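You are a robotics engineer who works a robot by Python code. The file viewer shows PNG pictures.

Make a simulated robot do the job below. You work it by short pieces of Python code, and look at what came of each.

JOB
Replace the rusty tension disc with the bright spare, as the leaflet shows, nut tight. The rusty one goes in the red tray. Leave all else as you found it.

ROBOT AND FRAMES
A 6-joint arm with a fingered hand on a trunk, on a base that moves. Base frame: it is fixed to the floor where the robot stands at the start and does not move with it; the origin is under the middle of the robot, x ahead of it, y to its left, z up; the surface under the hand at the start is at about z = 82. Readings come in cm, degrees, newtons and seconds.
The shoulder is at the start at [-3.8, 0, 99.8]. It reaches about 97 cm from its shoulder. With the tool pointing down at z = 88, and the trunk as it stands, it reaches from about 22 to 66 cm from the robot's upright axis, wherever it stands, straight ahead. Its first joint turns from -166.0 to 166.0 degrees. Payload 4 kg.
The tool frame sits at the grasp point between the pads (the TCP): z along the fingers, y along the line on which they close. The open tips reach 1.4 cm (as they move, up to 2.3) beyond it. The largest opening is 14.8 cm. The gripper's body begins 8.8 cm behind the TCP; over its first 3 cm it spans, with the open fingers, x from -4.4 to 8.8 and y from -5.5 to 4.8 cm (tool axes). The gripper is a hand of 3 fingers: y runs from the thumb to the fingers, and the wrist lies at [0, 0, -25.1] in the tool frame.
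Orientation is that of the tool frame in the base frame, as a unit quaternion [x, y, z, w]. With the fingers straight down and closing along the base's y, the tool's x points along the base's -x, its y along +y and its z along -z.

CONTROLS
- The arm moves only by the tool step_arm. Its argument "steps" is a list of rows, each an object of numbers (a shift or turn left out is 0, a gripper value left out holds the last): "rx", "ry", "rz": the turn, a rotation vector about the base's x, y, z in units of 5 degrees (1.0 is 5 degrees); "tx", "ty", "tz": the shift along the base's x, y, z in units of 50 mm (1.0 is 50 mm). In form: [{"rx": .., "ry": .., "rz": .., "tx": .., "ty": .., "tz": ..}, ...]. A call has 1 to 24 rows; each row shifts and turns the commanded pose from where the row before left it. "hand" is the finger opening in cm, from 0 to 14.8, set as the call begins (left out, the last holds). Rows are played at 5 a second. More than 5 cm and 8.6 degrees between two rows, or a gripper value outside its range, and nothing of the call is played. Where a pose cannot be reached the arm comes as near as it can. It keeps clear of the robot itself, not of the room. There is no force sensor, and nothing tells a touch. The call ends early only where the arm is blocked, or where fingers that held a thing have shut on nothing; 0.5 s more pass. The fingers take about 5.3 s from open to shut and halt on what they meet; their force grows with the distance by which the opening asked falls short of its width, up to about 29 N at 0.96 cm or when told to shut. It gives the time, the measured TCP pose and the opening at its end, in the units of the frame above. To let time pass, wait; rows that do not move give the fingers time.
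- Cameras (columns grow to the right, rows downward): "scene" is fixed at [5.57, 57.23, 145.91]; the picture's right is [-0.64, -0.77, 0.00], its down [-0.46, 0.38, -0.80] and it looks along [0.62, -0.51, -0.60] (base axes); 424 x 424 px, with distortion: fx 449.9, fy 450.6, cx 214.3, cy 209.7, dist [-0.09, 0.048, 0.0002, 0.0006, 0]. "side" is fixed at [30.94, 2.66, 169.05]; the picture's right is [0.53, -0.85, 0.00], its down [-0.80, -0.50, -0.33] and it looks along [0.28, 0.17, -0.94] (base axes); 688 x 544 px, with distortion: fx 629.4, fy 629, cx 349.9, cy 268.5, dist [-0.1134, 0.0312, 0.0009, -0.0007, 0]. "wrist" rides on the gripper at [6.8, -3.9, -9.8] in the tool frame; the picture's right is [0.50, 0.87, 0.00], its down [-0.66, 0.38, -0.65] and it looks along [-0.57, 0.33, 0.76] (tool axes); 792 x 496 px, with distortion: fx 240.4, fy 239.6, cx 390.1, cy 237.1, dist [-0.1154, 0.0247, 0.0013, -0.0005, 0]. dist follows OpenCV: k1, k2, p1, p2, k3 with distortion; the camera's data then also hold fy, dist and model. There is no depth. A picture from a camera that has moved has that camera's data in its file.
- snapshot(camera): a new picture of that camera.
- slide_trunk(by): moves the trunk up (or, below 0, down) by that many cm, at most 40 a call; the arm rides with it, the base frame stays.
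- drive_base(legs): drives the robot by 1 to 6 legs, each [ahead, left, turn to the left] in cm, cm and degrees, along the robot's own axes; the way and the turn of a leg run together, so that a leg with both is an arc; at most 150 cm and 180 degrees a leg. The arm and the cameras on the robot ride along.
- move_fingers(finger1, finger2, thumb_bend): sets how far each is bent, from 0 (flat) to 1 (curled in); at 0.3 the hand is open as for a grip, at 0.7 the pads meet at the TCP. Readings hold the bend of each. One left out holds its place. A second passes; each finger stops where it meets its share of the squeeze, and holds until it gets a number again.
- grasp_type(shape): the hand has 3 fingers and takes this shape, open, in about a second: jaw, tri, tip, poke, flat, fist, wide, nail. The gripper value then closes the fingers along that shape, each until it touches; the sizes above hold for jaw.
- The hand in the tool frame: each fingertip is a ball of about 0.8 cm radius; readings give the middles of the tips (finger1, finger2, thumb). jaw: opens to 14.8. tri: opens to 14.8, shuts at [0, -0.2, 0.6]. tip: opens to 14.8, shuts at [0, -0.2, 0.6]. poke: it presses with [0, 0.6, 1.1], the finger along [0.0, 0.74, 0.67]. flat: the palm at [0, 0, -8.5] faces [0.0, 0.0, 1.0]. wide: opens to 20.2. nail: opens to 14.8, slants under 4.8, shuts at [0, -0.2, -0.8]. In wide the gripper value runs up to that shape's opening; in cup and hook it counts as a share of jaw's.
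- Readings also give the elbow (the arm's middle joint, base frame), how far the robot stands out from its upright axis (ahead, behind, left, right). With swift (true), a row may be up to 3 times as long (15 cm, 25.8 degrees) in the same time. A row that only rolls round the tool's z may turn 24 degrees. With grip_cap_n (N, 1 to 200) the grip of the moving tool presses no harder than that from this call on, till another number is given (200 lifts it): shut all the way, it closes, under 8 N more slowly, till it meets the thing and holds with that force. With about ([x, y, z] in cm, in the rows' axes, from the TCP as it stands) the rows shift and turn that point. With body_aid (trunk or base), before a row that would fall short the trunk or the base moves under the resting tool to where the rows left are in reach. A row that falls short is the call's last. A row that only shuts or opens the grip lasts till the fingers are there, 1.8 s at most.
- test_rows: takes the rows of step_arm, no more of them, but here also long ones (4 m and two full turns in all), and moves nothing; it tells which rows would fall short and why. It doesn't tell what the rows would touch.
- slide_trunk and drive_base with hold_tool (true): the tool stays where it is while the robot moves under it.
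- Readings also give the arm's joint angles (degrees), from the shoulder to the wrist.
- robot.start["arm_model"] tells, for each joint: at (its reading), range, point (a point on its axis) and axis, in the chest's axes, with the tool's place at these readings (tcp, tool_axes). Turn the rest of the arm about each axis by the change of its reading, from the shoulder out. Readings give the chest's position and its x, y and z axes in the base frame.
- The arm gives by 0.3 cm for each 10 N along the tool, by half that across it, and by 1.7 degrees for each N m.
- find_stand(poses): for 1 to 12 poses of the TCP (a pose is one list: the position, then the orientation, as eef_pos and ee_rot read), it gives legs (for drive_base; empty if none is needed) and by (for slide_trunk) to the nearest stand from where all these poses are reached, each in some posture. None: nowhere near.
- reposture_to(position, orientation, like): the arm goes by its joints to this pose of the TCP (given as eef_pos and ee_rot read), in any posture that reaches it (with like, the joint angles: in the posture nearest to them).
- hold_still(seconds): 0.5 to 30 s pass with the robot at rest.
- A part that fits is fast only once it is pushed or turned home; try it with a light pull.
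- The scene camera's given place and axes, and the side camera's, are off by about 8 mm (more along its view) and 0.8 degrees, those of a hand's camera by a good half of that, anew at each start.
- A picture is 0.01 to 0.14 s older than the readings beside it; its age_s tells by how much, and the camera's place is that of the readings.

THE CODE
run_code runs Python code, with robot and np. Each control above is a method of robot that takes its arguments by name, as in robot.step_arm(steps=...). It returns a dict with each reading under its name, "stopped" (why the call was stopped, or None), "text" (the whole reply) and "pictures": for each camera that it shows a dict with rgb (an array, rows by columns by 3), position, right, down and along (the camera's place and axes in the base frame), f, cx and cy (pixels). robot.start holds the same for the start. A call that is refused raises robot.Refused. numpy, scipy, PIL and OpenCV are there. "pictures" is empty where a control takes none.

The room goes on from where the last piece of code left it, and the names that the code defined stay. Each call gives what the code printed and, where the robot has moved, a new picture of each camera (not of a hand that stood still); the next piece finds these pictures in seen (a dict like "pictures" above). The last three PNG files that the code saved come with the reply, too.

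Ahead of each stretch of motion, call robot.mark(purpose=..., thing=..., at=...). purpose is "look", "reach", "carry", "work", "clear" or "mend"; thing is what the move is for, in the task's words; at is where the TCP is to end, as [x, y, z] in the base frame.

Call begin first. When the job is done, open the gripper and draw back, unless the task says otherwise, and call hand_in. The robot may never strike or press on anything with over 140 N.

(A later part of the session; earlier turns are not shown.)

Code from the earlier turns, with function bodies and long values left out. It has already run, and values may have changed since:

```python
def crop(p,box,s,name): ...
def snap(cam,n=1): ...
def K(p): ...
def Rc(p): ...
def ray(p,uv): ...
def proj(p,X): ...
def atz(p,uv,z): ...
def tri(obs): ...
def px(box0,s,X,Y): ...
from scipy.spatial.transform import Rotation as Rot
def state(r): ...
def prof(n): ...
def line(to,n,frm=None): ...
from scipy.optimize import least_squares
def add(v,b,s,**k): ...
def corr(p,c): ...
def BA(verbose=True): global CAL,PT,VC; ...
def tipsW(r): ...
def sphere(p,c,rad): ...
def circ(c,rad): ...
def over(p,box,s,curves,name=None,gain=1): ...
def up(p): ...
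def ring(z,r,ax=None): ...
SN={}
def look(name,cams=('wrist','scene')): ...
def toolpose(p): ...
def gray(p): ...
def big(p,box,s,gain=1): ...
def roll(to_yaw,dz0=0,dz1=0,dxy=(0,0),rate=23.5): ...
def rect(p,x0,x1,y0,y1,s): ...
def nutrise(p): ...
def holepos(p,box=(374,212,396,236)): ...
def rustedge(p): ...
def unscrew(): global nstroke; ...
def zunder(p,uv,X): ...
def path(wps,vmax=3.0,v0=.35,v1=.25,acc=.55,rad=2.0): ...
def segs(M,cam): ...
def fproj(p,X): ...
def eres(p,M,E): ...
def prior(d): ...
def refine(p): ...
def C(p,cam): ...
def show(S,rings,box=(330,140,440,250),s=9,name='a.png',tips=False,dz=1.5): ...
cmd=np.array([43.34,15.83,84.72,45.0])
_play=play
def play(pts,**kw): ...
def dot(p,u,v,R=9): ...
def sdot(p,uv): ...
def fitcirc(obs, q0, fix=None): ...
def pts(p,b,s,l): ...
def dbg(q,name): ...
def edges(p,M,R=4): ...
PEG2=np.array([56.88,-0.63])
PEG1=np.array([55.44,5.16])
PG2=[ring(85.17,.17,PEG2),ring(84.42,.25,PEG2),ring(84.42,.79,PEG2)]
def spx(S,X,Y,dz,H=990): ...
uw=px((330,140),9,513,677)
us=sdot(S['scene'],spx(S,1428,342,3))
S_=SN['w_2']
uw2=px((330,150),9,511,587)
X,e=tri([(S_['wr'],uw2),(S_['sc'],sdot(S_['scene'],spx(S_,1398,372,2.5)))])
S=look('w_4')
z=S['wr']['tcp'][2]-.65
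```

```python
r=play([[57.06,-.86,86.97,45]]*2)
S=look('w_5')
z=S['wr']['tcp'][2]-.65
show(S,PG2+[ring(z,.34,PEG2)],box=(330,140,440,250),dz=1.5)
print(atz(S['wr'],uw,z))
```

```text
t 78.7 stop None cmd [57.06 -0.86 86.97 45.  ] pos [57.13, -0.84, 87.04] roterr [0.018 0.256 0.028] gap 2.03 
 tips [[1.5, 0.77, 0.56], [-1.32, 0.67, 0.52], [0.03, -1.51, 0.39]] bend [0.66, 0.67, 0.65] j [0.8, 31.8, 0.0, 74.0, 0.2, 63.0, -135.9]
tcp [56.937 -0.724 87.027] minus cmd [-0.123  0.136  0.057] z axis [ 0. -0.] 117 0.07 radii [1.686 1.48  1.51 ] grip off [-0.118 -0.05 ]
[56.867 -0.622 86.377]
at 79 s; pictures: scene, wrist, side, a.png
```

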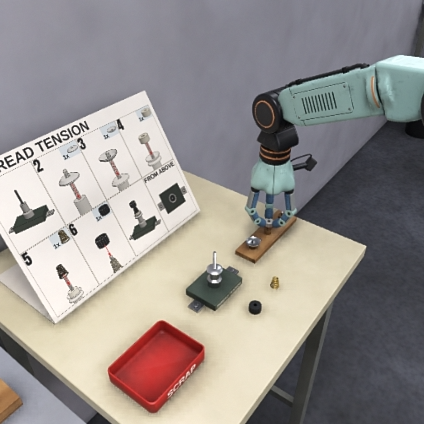

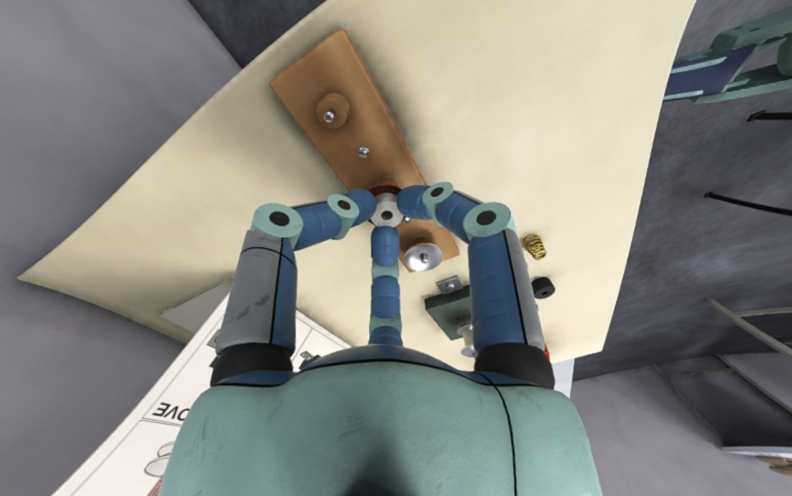

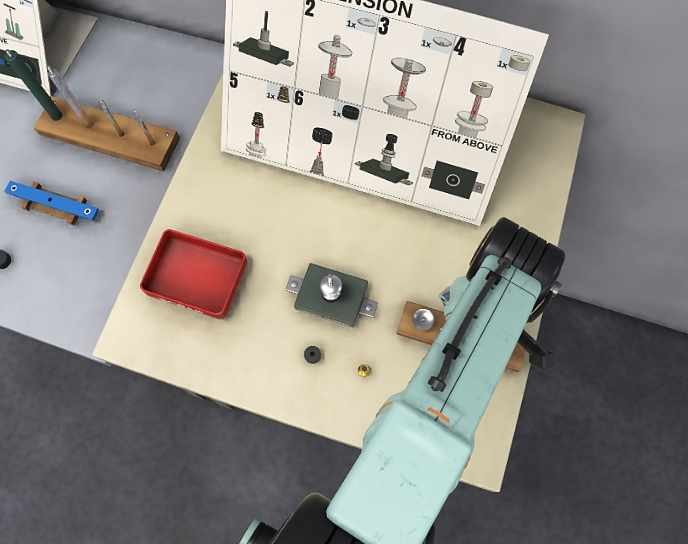

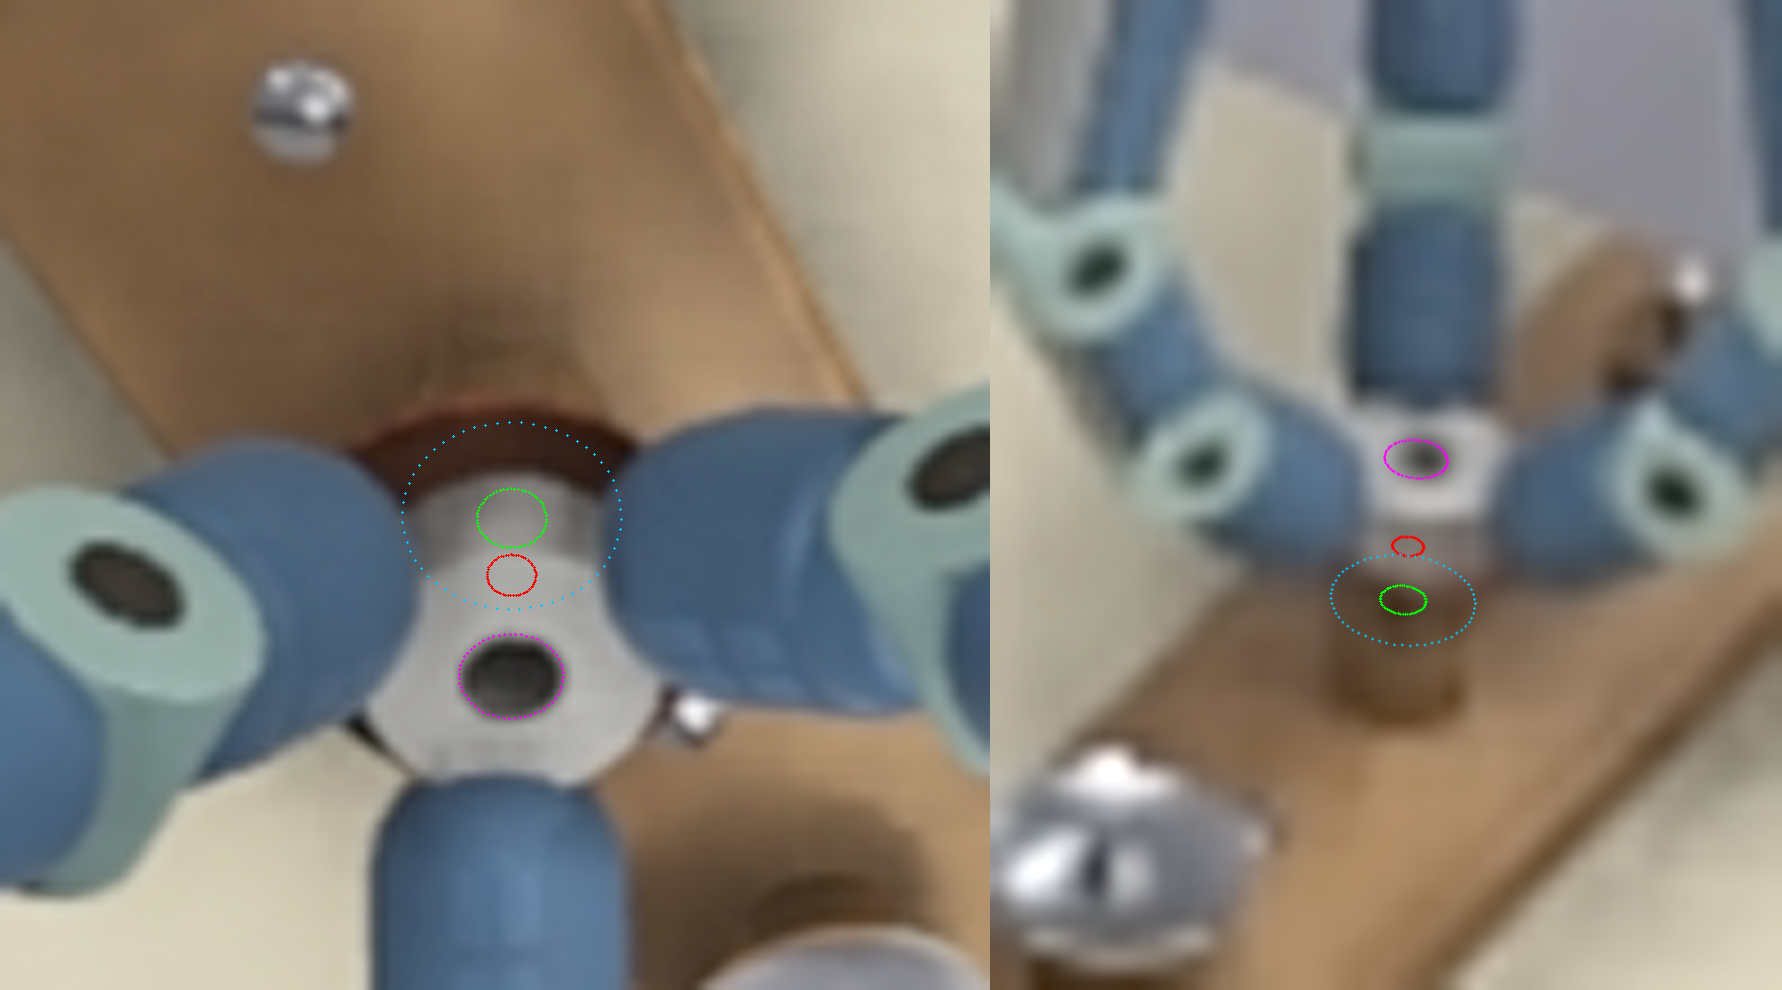

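```python
r=play([[57.06,-.86,z_,45] for z_ in (86.75,86.5,86.28,86.1)])
S=look('w_6')
z=S['wr']['tcp'][2]-.65
show(S,PG2+[ring(z,.34,PEG2)],box=(330,140,440,250),dz=1.5)
```

```text
t 79.8 stop None cmd [57.06 -0.86 86.1  45.  ] pos [57.12, -0.67, 86.04] roterr [0.124 0.3   0.178] gap 1.98 
 tips [[1.5, 0.77, 0.56], [-1.38, 0.8, 0.49], [-0.05, -1.47, 0.34]] bend [0.66, 0.66, 0.65] j [0.8, 32.4, 0.0, 74.4, 0.3, 62.1, -136.0]
tcp [57.002 -0.689 86.209] minus cmd [-0.058  0.171  0.109] z axis [-0.001  0.001] 114 0.08 radii [1.686 1.595 1.471] grip off [-0.117  0.043]
at 80 s; pictures: scene, wrist, side, a.png
```

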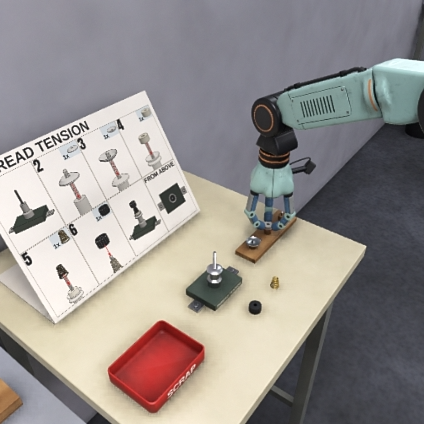

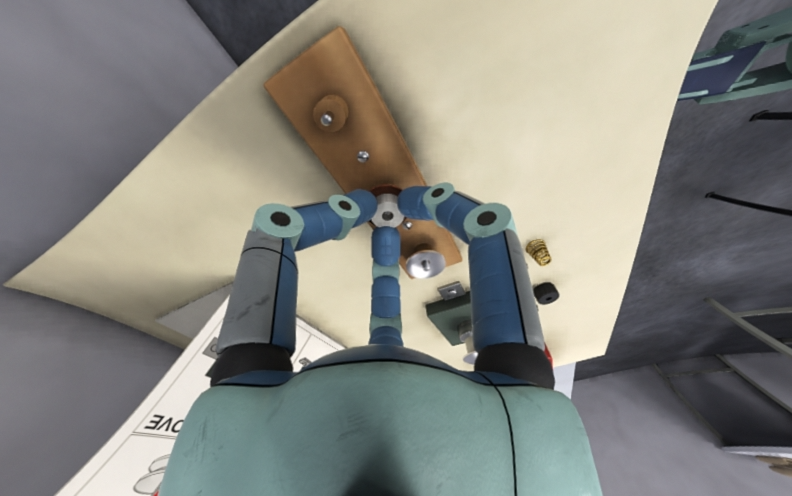

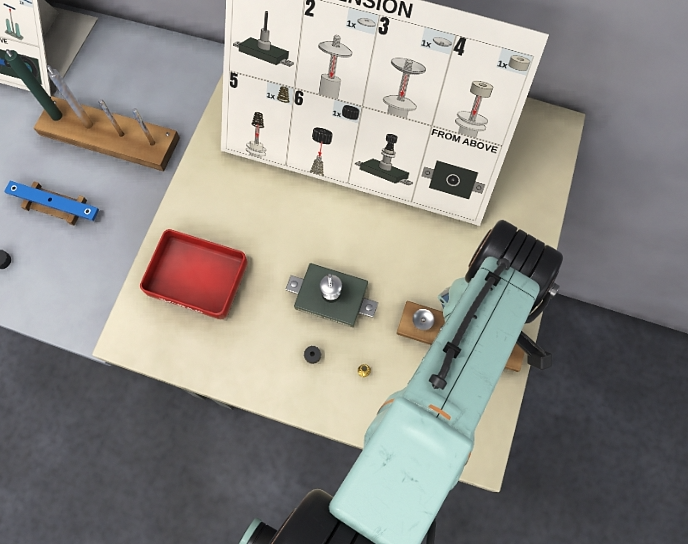

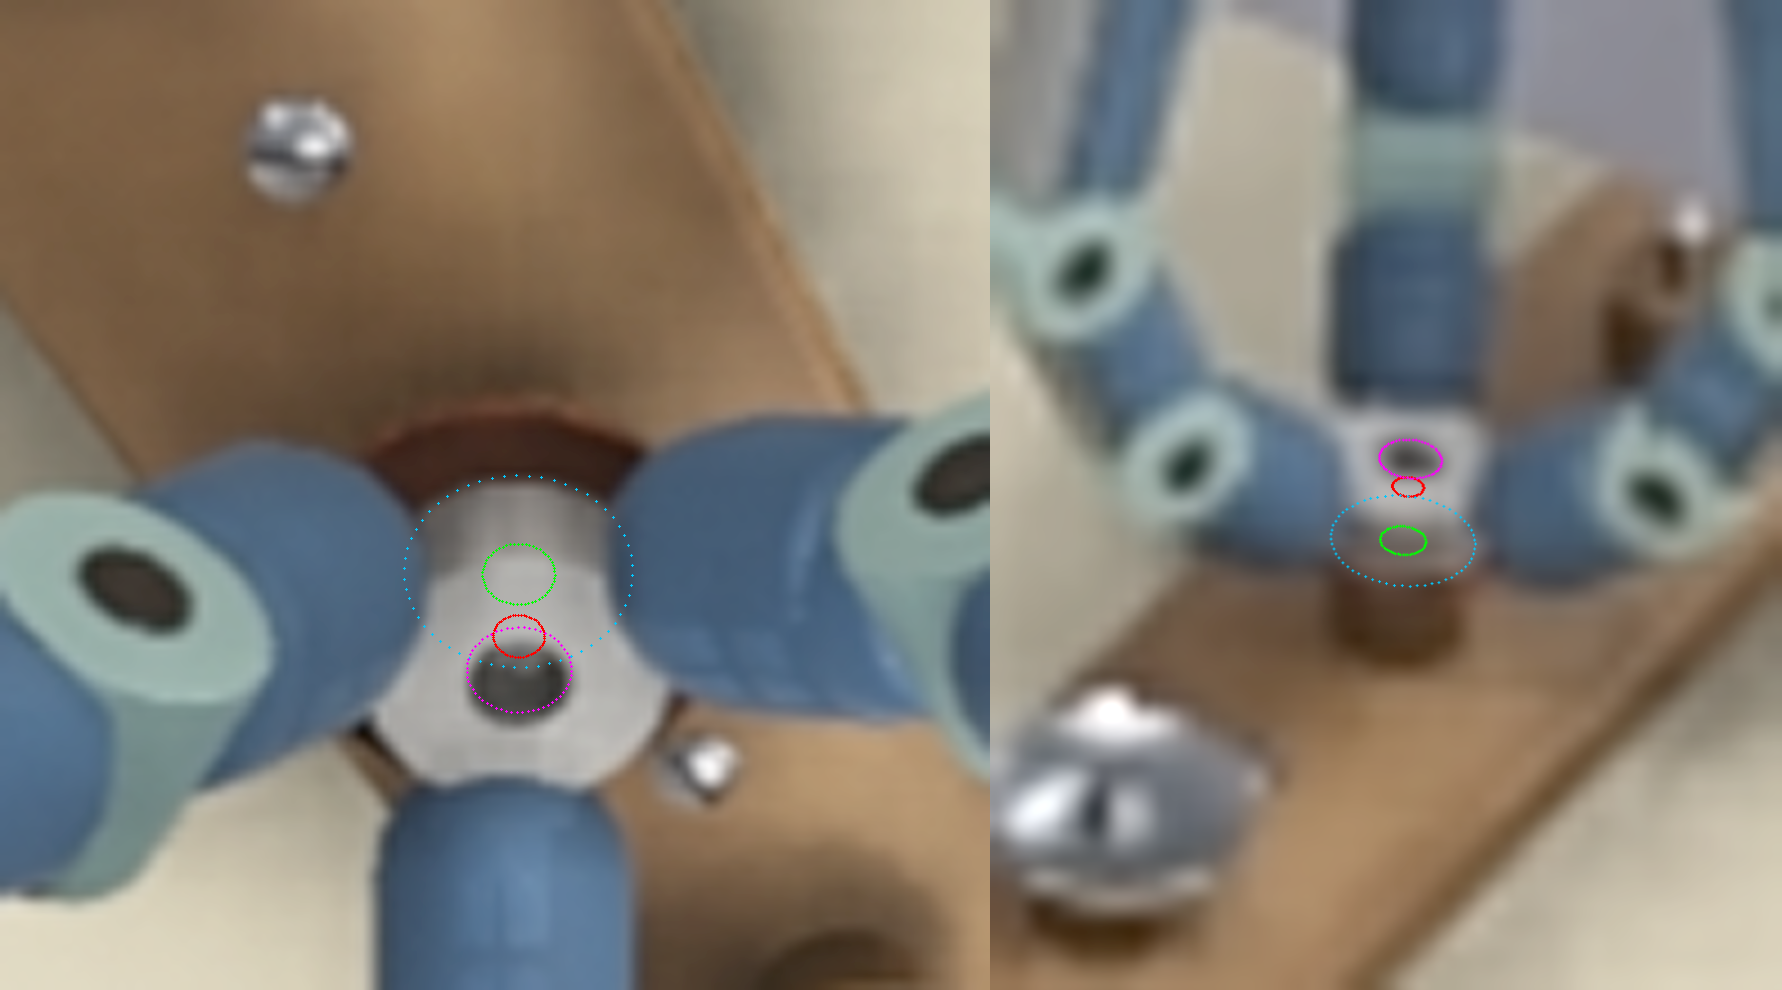

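```python
robot.mark(purpose='clear',thing='spacer with the rusty disc',at=[57.0,-0.7,86.2])
r=play([cmd.copy()],hand=4.1)
S=look('w_7')
show(S,[ring(84.85,1.51,PEG2),ring(85.55,1.02,PEG2)],box=(330,140,440,250),dz=1.5,name='b.png')
robot.mark(purpose='reach',thing='bright spare disc',at=[55.48,5.18,85.4])
r=play(path([[57.06,-.86,89.3,45],[55.55,5.25,89.3,45],[55.55,5.25,86.9,45]],rad=1.5))
S=look('d0')
SPR=[ring(84.84,1.52,[55.477,5.177]),ring(85.15,.17,PEG1)]
show(S,SPR,box=(330,140,440,250),dz=1.5)
```

```text
t 80.7 stop None cmd [57.06 -0.86 86.1  45.  ] pos [57.04, -0.88, 86.04] roterr [0.168 0.194 0.178] gap 3.94 
 tips [[2.5, 1.4, 0.63], [-2.41, 1.38, 0.6], [0.03, -2.8, 0.65]] bend [0.59, 0.59, 0.6] j [0.8, 32.4, 0.0, 74.4, 0.2, 62.0, -136.0]
tcp [57.06  -0.774 86.135] minus cmd [0.    0.086 0.035] z axis [ 0. -0.] 123 0.09 radii [2.865 2.777 2.8  ] grip off [-0.046 -0.026]
t 82.9 stop None cmd [55.55  5.25 86.9  45.  ] pos [55.51, 5.18, 86.82] roterr [0.168 0.194 0.178] gap 3.95 
 tips [[2.5, 1.4, 0.63], [-2.43, 1.41, 0.56], [0.03, -2.8, 0.65]] bend [0.59, 0.59, 0.6] j [-5.3, 30.0, 0.0, 77.8, -1.2, 61.1, -129.3]
tcp [55.543  5.251 86.899] minus cmd [-0.007  0.001 -0.001] z axis [-0.001 -0.   ] 128 0.14 radii [2.865 2.809 2.8  ] grip off [-0.04  -0.005]
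at 83 s; pictures: scene, wrist, side, b.png, a.png
```

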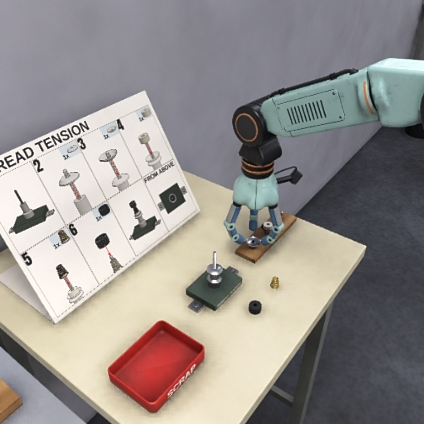

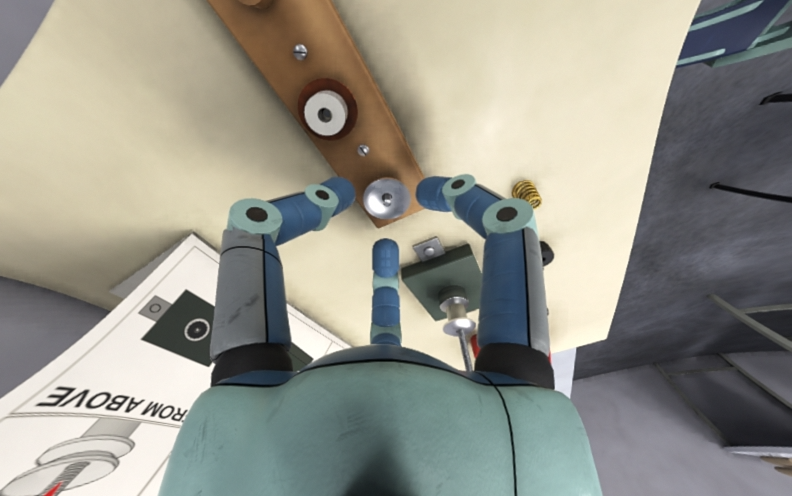

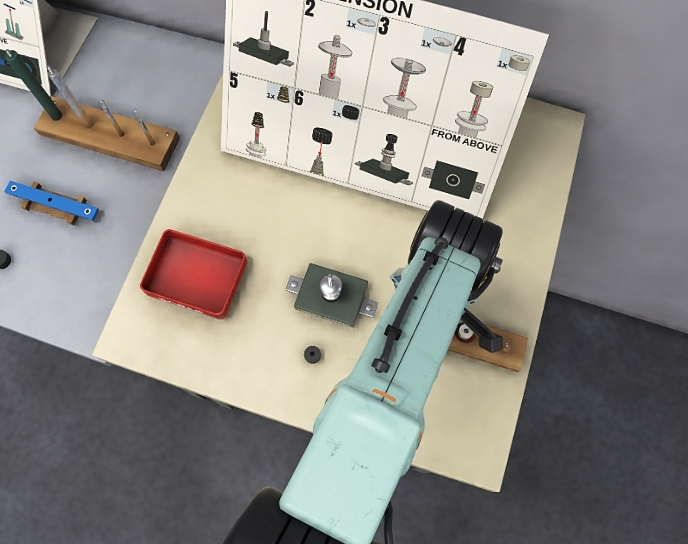

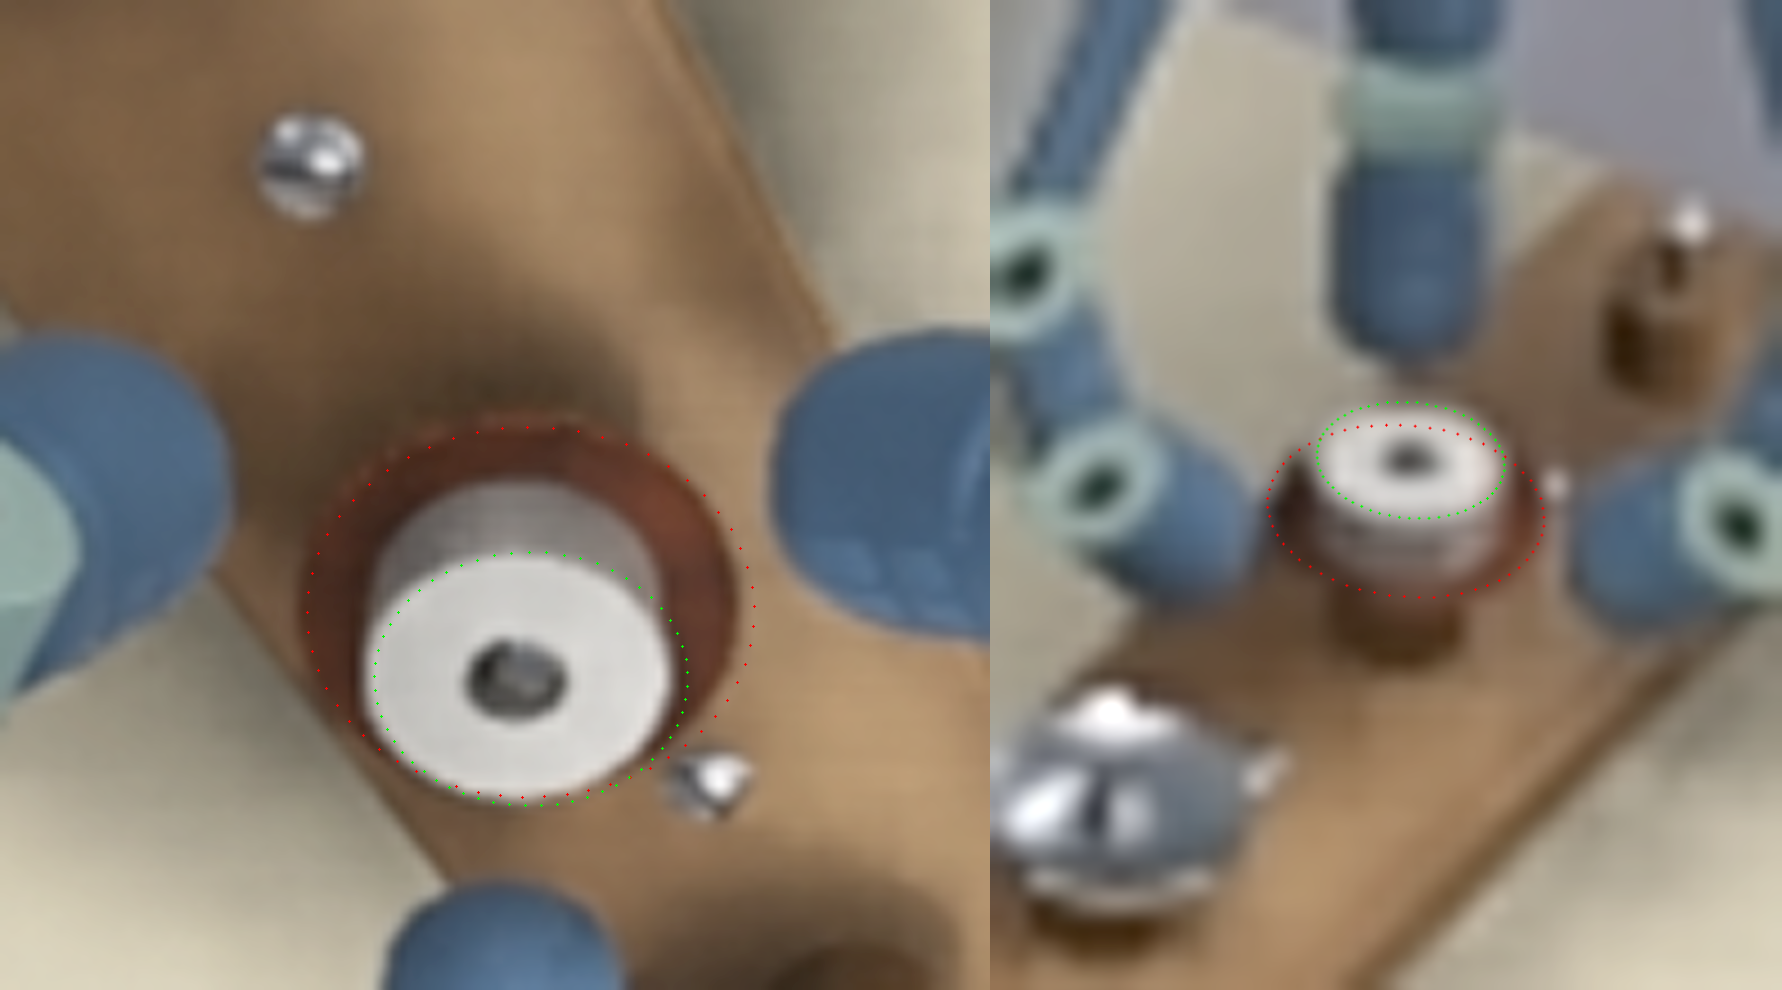

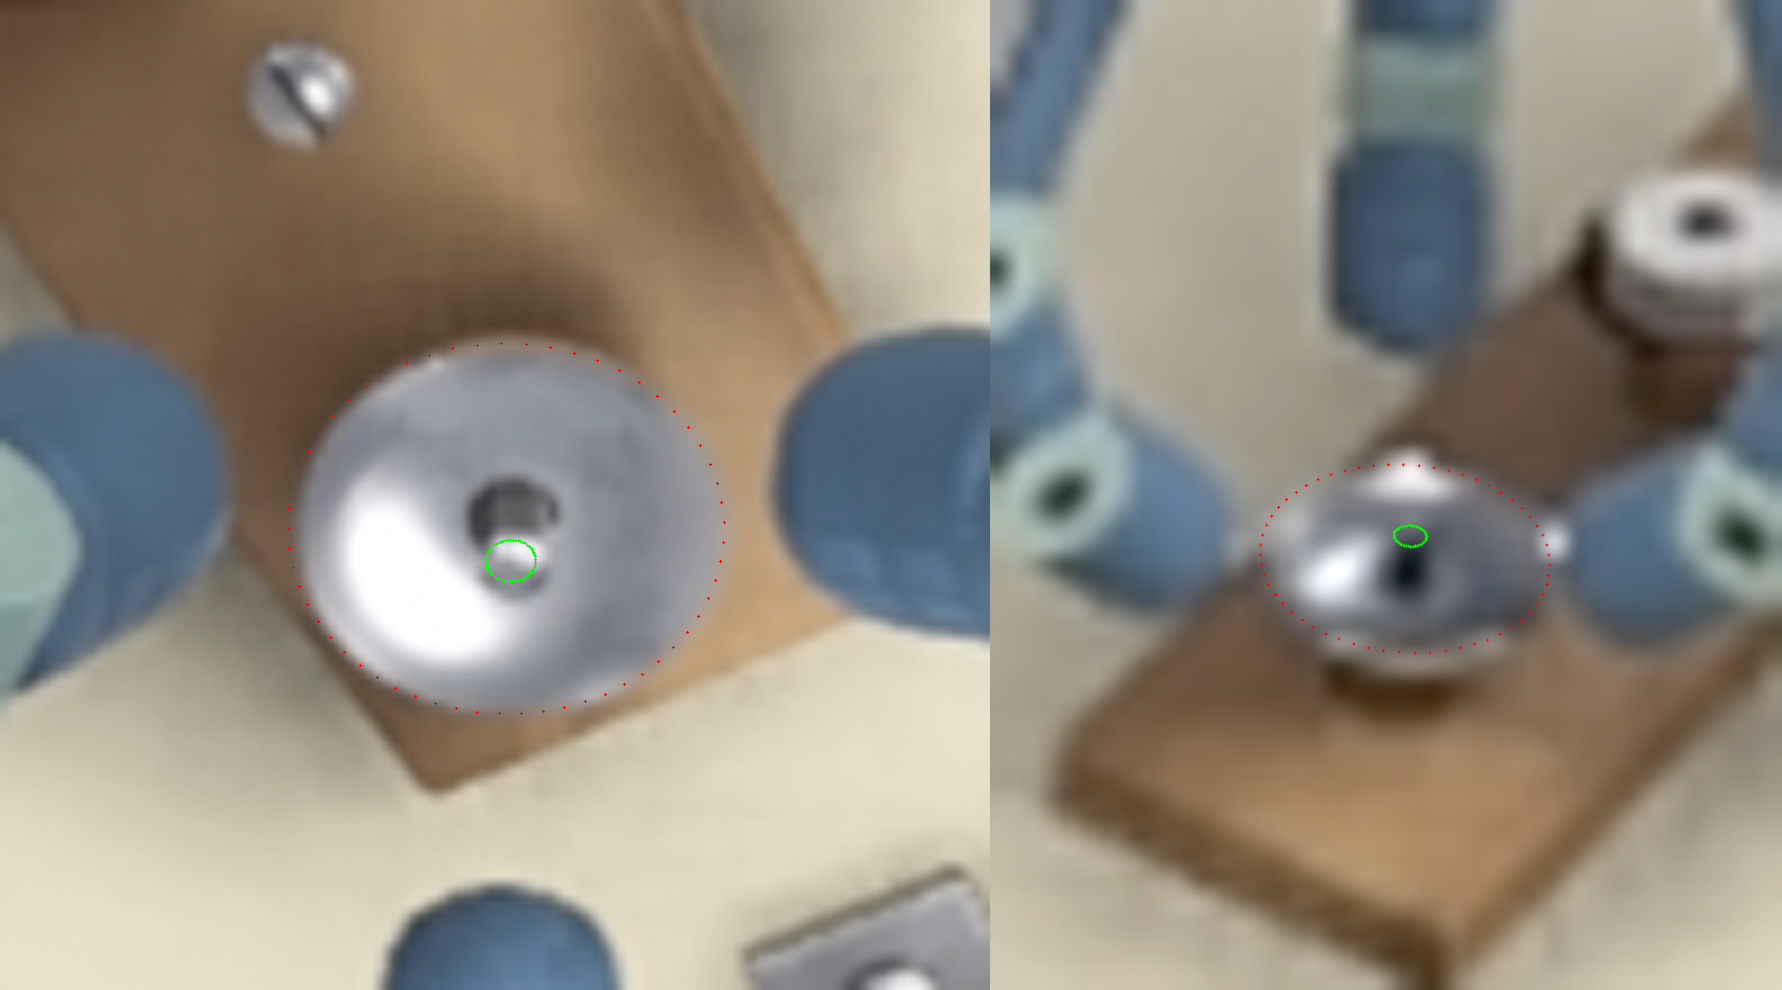

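```python
r=play([[55.48,5.16,z_,45] for z_ in (86.5,86.0,85.55,85.33)])
S=look('d1')
show(S,SPR,box=(325,150,445,270),s=8,dz=.7,name='b.png',tips=True)
if np.linalg.norm(S['wr']['tcp']-[55.47,5.16,85.35])<.22:
    r=play([cmd.copy()],hand=0,grip_cap_n=6)
    S=look('d2')
    show(S,SPR,box=(330,160,440,270),dz=.7)
```

```text
t 83.9 stop None cmd [55.48  5.16 85.33 45.  ] pos [55.56, 5.21, 85.27] roterr [0.168 0.194 0.178] gap 3.95 
 tips [[2.5, 1.4, 0.63], [-2.43, 1.41, 0.56], [0.03, -2.8, 0.65]] bend [0.59, 0.59, 0.6] j [-5.3, 31.1, 0.0, 78.6, -1.2, 59.2, -129.3]
tcp [55.527  5.174 85.289] minus cmd [ 0.047  0.014 -0.041] z axis [ 0.001 -0.   ] 110 0.1 radii [2.865 2.809 2.8  ] grip off [-0.04  -0.005]
t 85.4 stop None cmd [55.48  5.16 85.33 45.  ] pos [55.54, 5.19, 85.29] roterr [0.168 0.194 0.178] gap 2.0 
 tips [[1.3, 0.78, 0.5], [-1.39, 0.79, 0.42], [-0.06, -1.35, 0.42]] bend [0.67, 0.67, 0.65] j [-5.3, 31.1, 0.0, 78.6, -1.2, 59.2, -129.3]
tcp [55.526  5.211 85.244] minus cmd [ 0.046  0.051 -0.086] z axis [-0.    -0.001] 97 0.09 radii [1.516 1.599 1.351] grip off [-0.064  0.131]
at 85 s; pictures: scene, wrist, side, b.png, a.png
```

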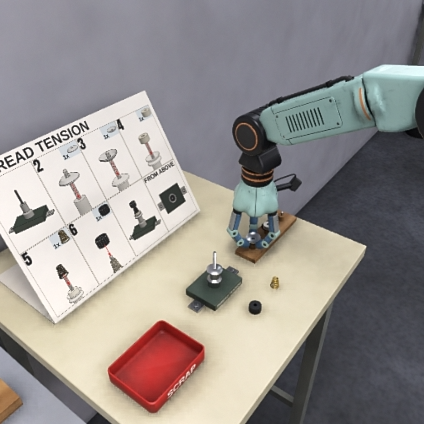

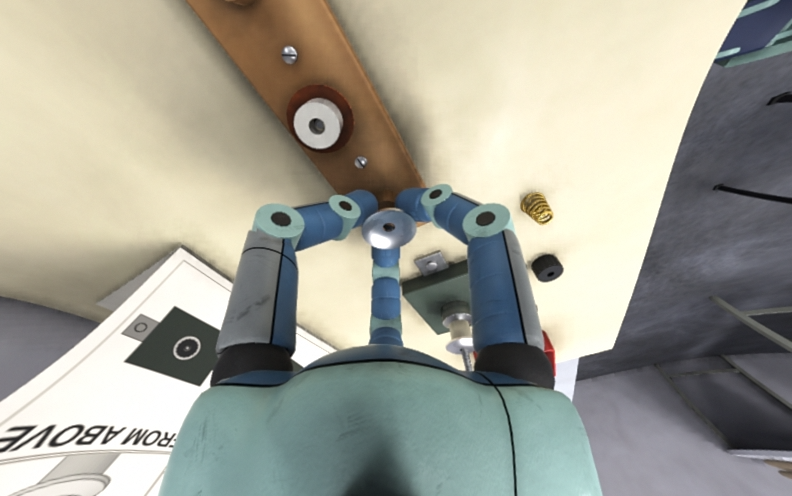

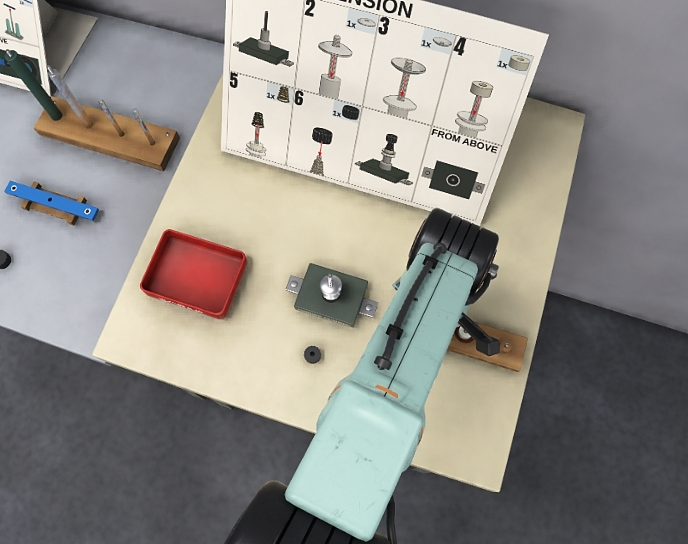

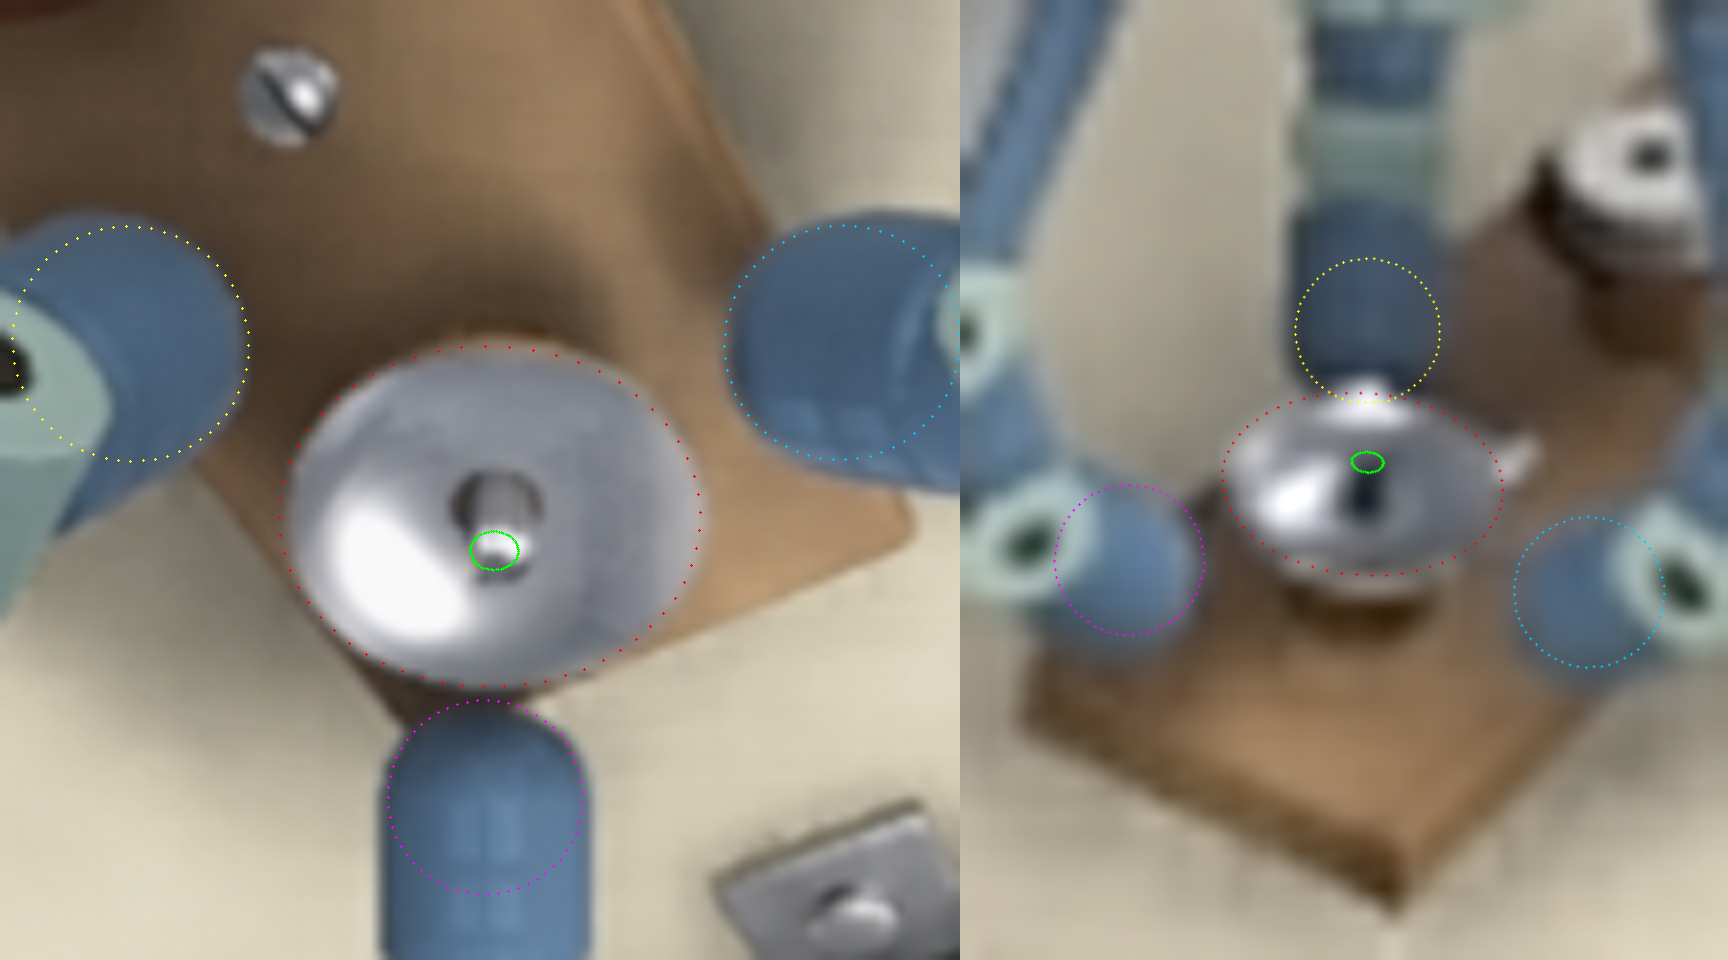

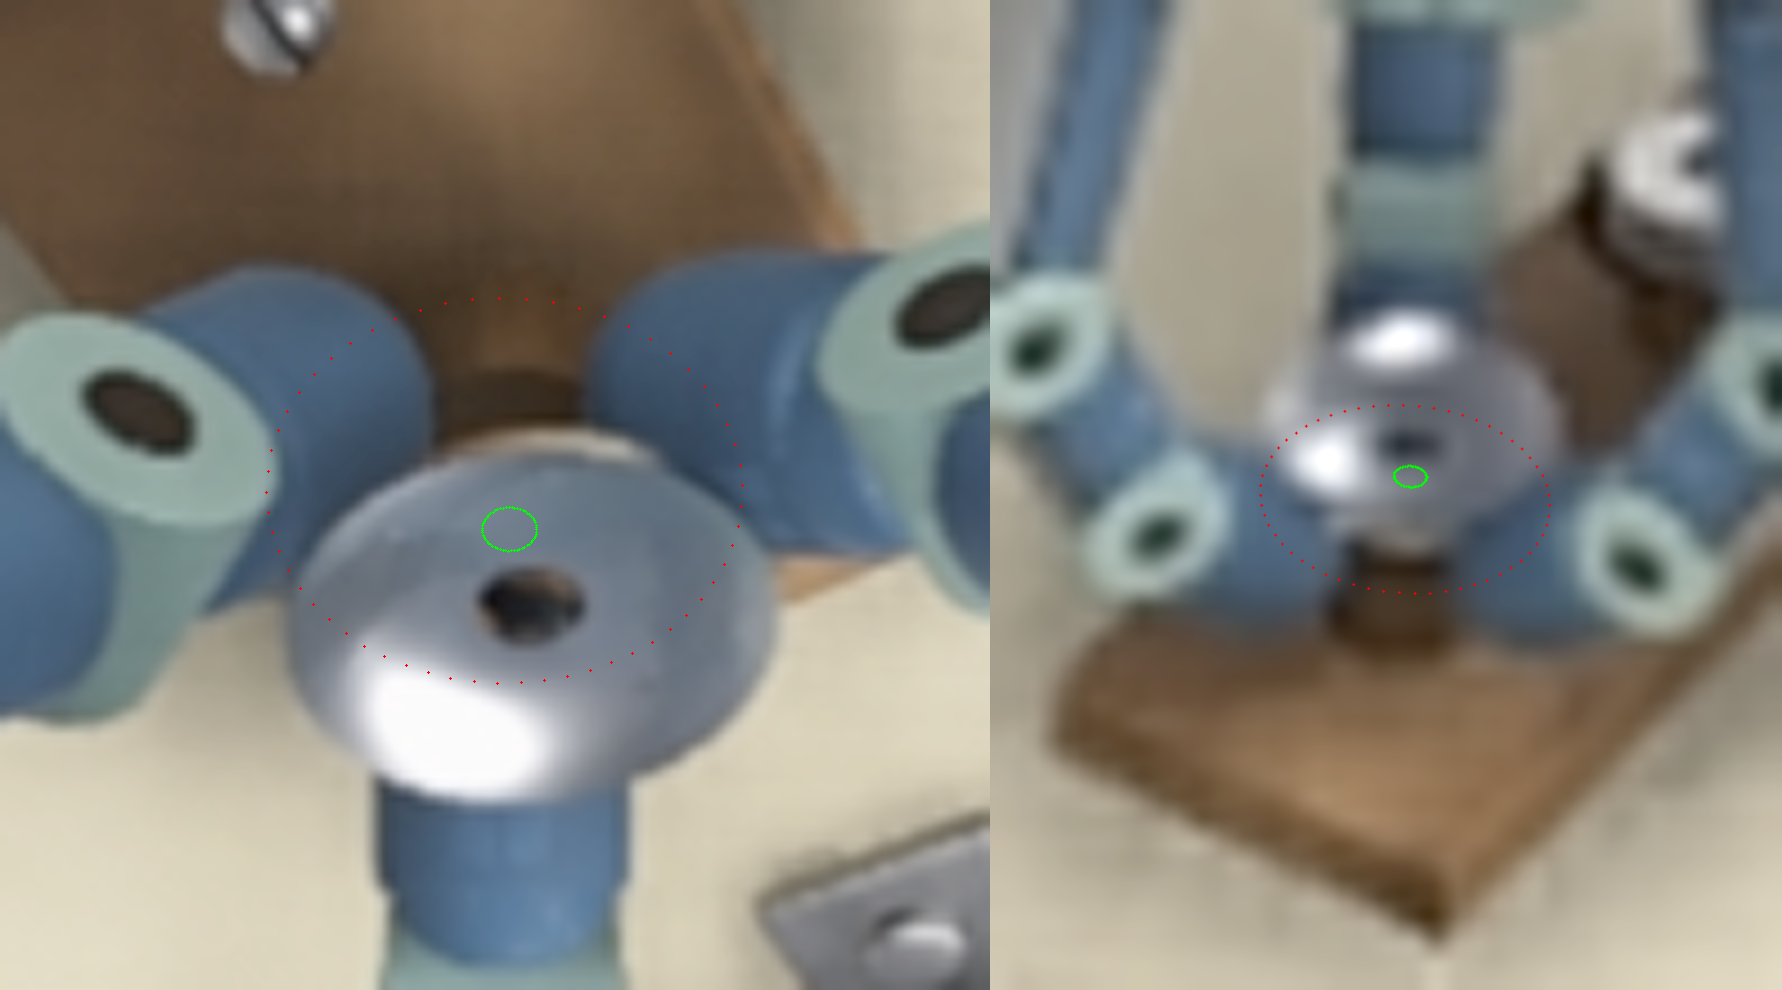

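```python
def disc3(q,r=1.5,dz=0):
    Rr=Rot.from_rotvec([q[3],q[4],0],degrees=True); return Rr.apply(circ([0,0,dz],r))+q[:3]
def fitdisc(obs,hole,q0):
    def f(q):
        Rr=Rot.from_rotvec([q[3],q[4],0],degrees=True); n=Rr.apply([0,0,1]); res=[]
        for p,uv in obs:
            o,d=ray(p,uv); X=o+d*((q[:3]-o)@n)/(d@n); res.append((np.linalg.norm(X-q[:3])-1.5)/(.03 if p['f']<300 else .1))
        for p,uv in hole: res+=list((fproj(p,np.array([q[:3]-.28*n]))[0]-uv)/.4)
        return res
    s=least_squares(f,np.array(q0,float),loss='soft_l1'); return s.x
ob=pts(S['wr'],(330,160),9,[(286,640),(330,533),(420,470),(540,447),(650,465),(740,530),(775,610),(735,715),(630,785),(500,805),(380,775),(312,710)])
ob+=[(S['sc'],spx(S,*a,.7)) for a in [(1265,415),(1405,310),(1562,435),(1410,548),(1300,345),(1520,355)]]
q=fitdisc(ob,[(S['wr'],px((330,160),9,530,606))],[55.5,5.2,85.7,0,0]); print(q,q[:3]-S['wr']['tcp'])
robot.mark(purpose='mend',thing='bright spare disc',at=[55.48,5.16,85.33])
r=play([cmd.copy()],hand=1.9)
S=look('d3')
show(S,[disc3(q),disc3(q,.35,-.28),ring(85.15,.17,PEG1)],box=(330,160,440,270),dz=.7)
```

```text
[55.342  5.349 86.059 -5.947 -2.713] [-0.185  0.138  0.814]
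t 85.9 stop None cmd [55.48  5.16 85.33 45.  ] pos [55.55, 5.19, 85.3] roterr [0.168 0.194 0.178] gap 1.91 
 tips [[1.34, 0.76, 0.35], [-1.29, 0.77, 0.38], [0.02, -1.39, 0.46]] bend [0.67, 0.67, 0.66] j [-5.3, 31.1, 0.0, 78.6, -1.2, 59.2, -129.3]
tcp [55.531  5.235 85.251] minus cmd [ 0.051  0.075 -0.079] z axis [-0.001 -0.001] 96 0.08 radii [1.541 1.502 1.39 ] grip off [-0.078  0.046]
at 86 s; pictures: scene, wrist, side, a.png
```

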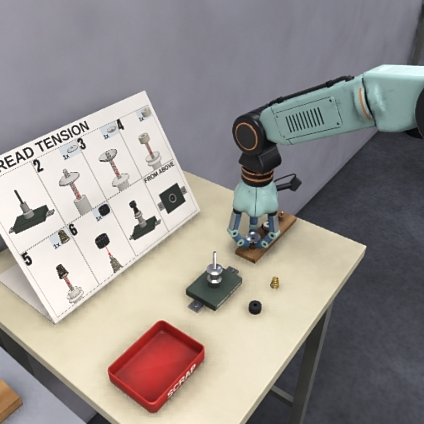

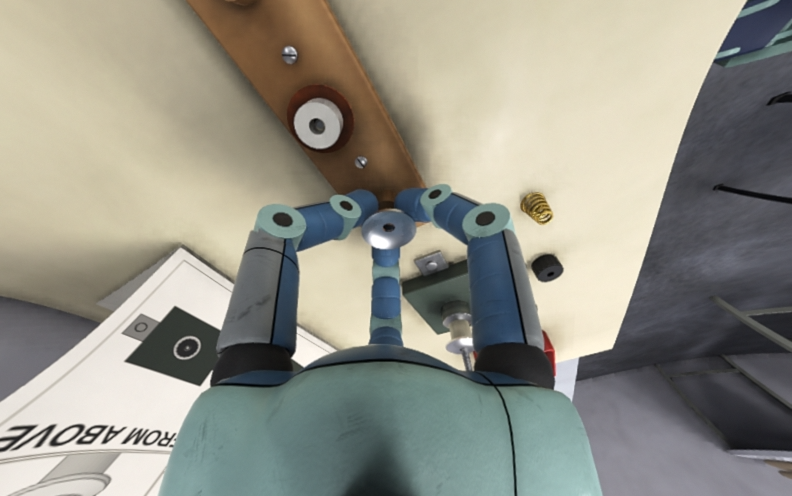

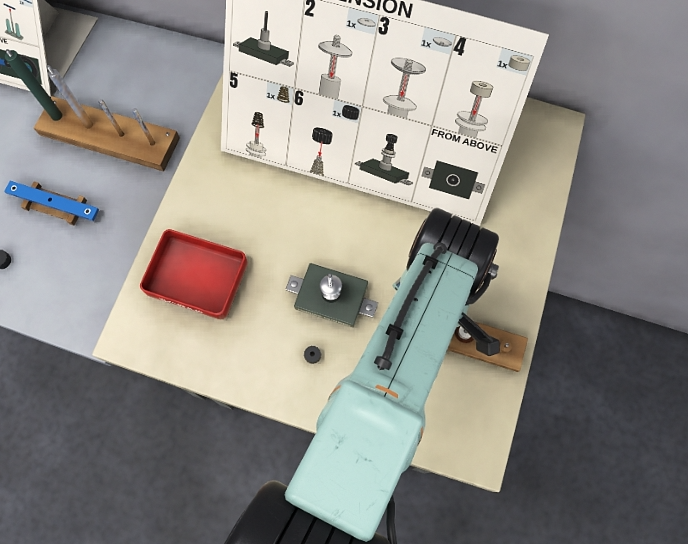

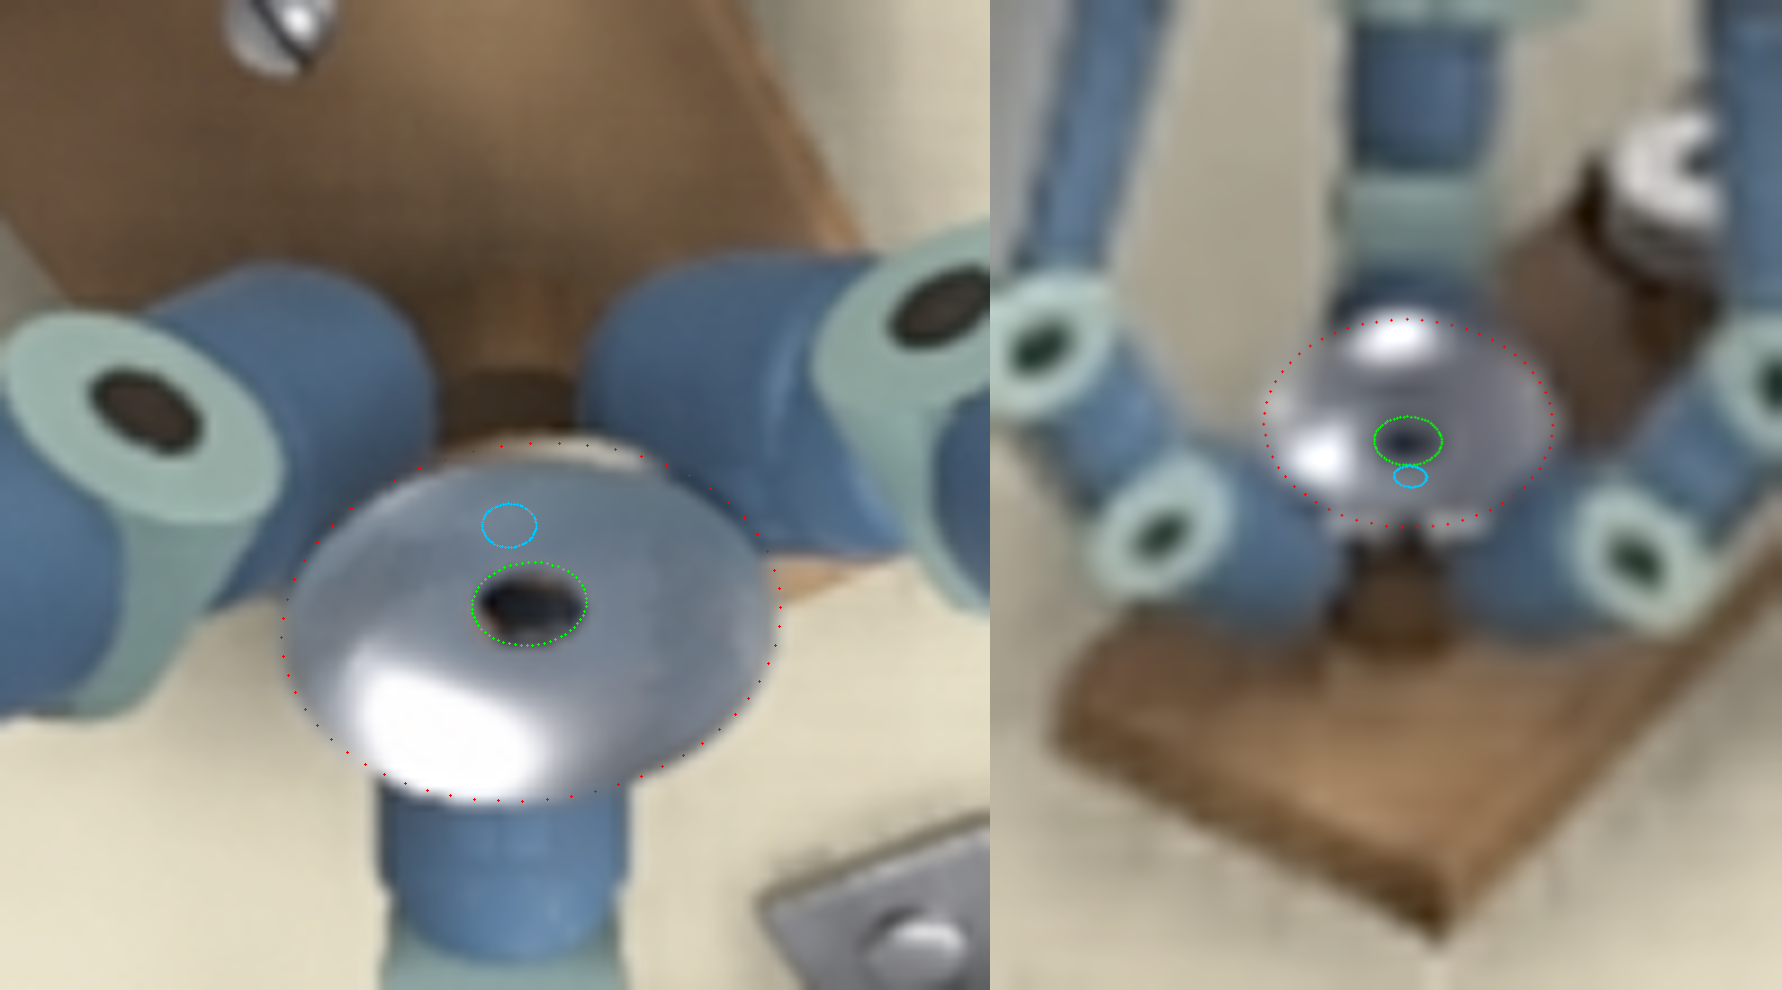

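```python
robot.mark(purpose='carry',thing='bright spare disc',at=[52.3,18.1,89.3])
r=_play([[55.48,5.16,z_,45] for z_ in (85.5,85.8,86.2,86.6,86.85)])
S=look('d4')
def inhand(q,Sa,Sb): 
    q=q.copy(); q[:3]=Sb['wr']['tcp']+Sb['wr']['Rt'].apply(Sa['wr']['Rt'].inv().apply(q[:3]-Sa['wr']['tcp'])); return q
qd=q.copy(); q=inhand(qd,SN['d2'],S)
show(S,[disc3(q),disc3(q,.35,-.28),ring(85.15,.17,PEG1)],box=(330,160,440,270),dz=.7)
```

```text
t 87.4 stop None cmd [55.48  5.16 86.85 45.  ] pos [55.51, 5.12, 86.78] roterr [0.168 0.194 0.178] gap 1.91 
 tips [[1.4, 0.78, 0.49], [-1.57, 0.94, 0.49], [0.03, -1.67, 0.63]] bend [0.66, 0.66, 0.65] j [-5.3, 30.0, 0.0, 77.8, -1.1, 61.0, -129.3]
tcp [55.528  5.204 86.805] minus cmd [ 0.048  0.044 -0.045] z axis [ 0.    -0.001] 106 0.1 radii [1.603 1.83  1.67 ] grip off [0.071 0.115]
at 87 s; pictures: scene, wrist, side, a.png
```

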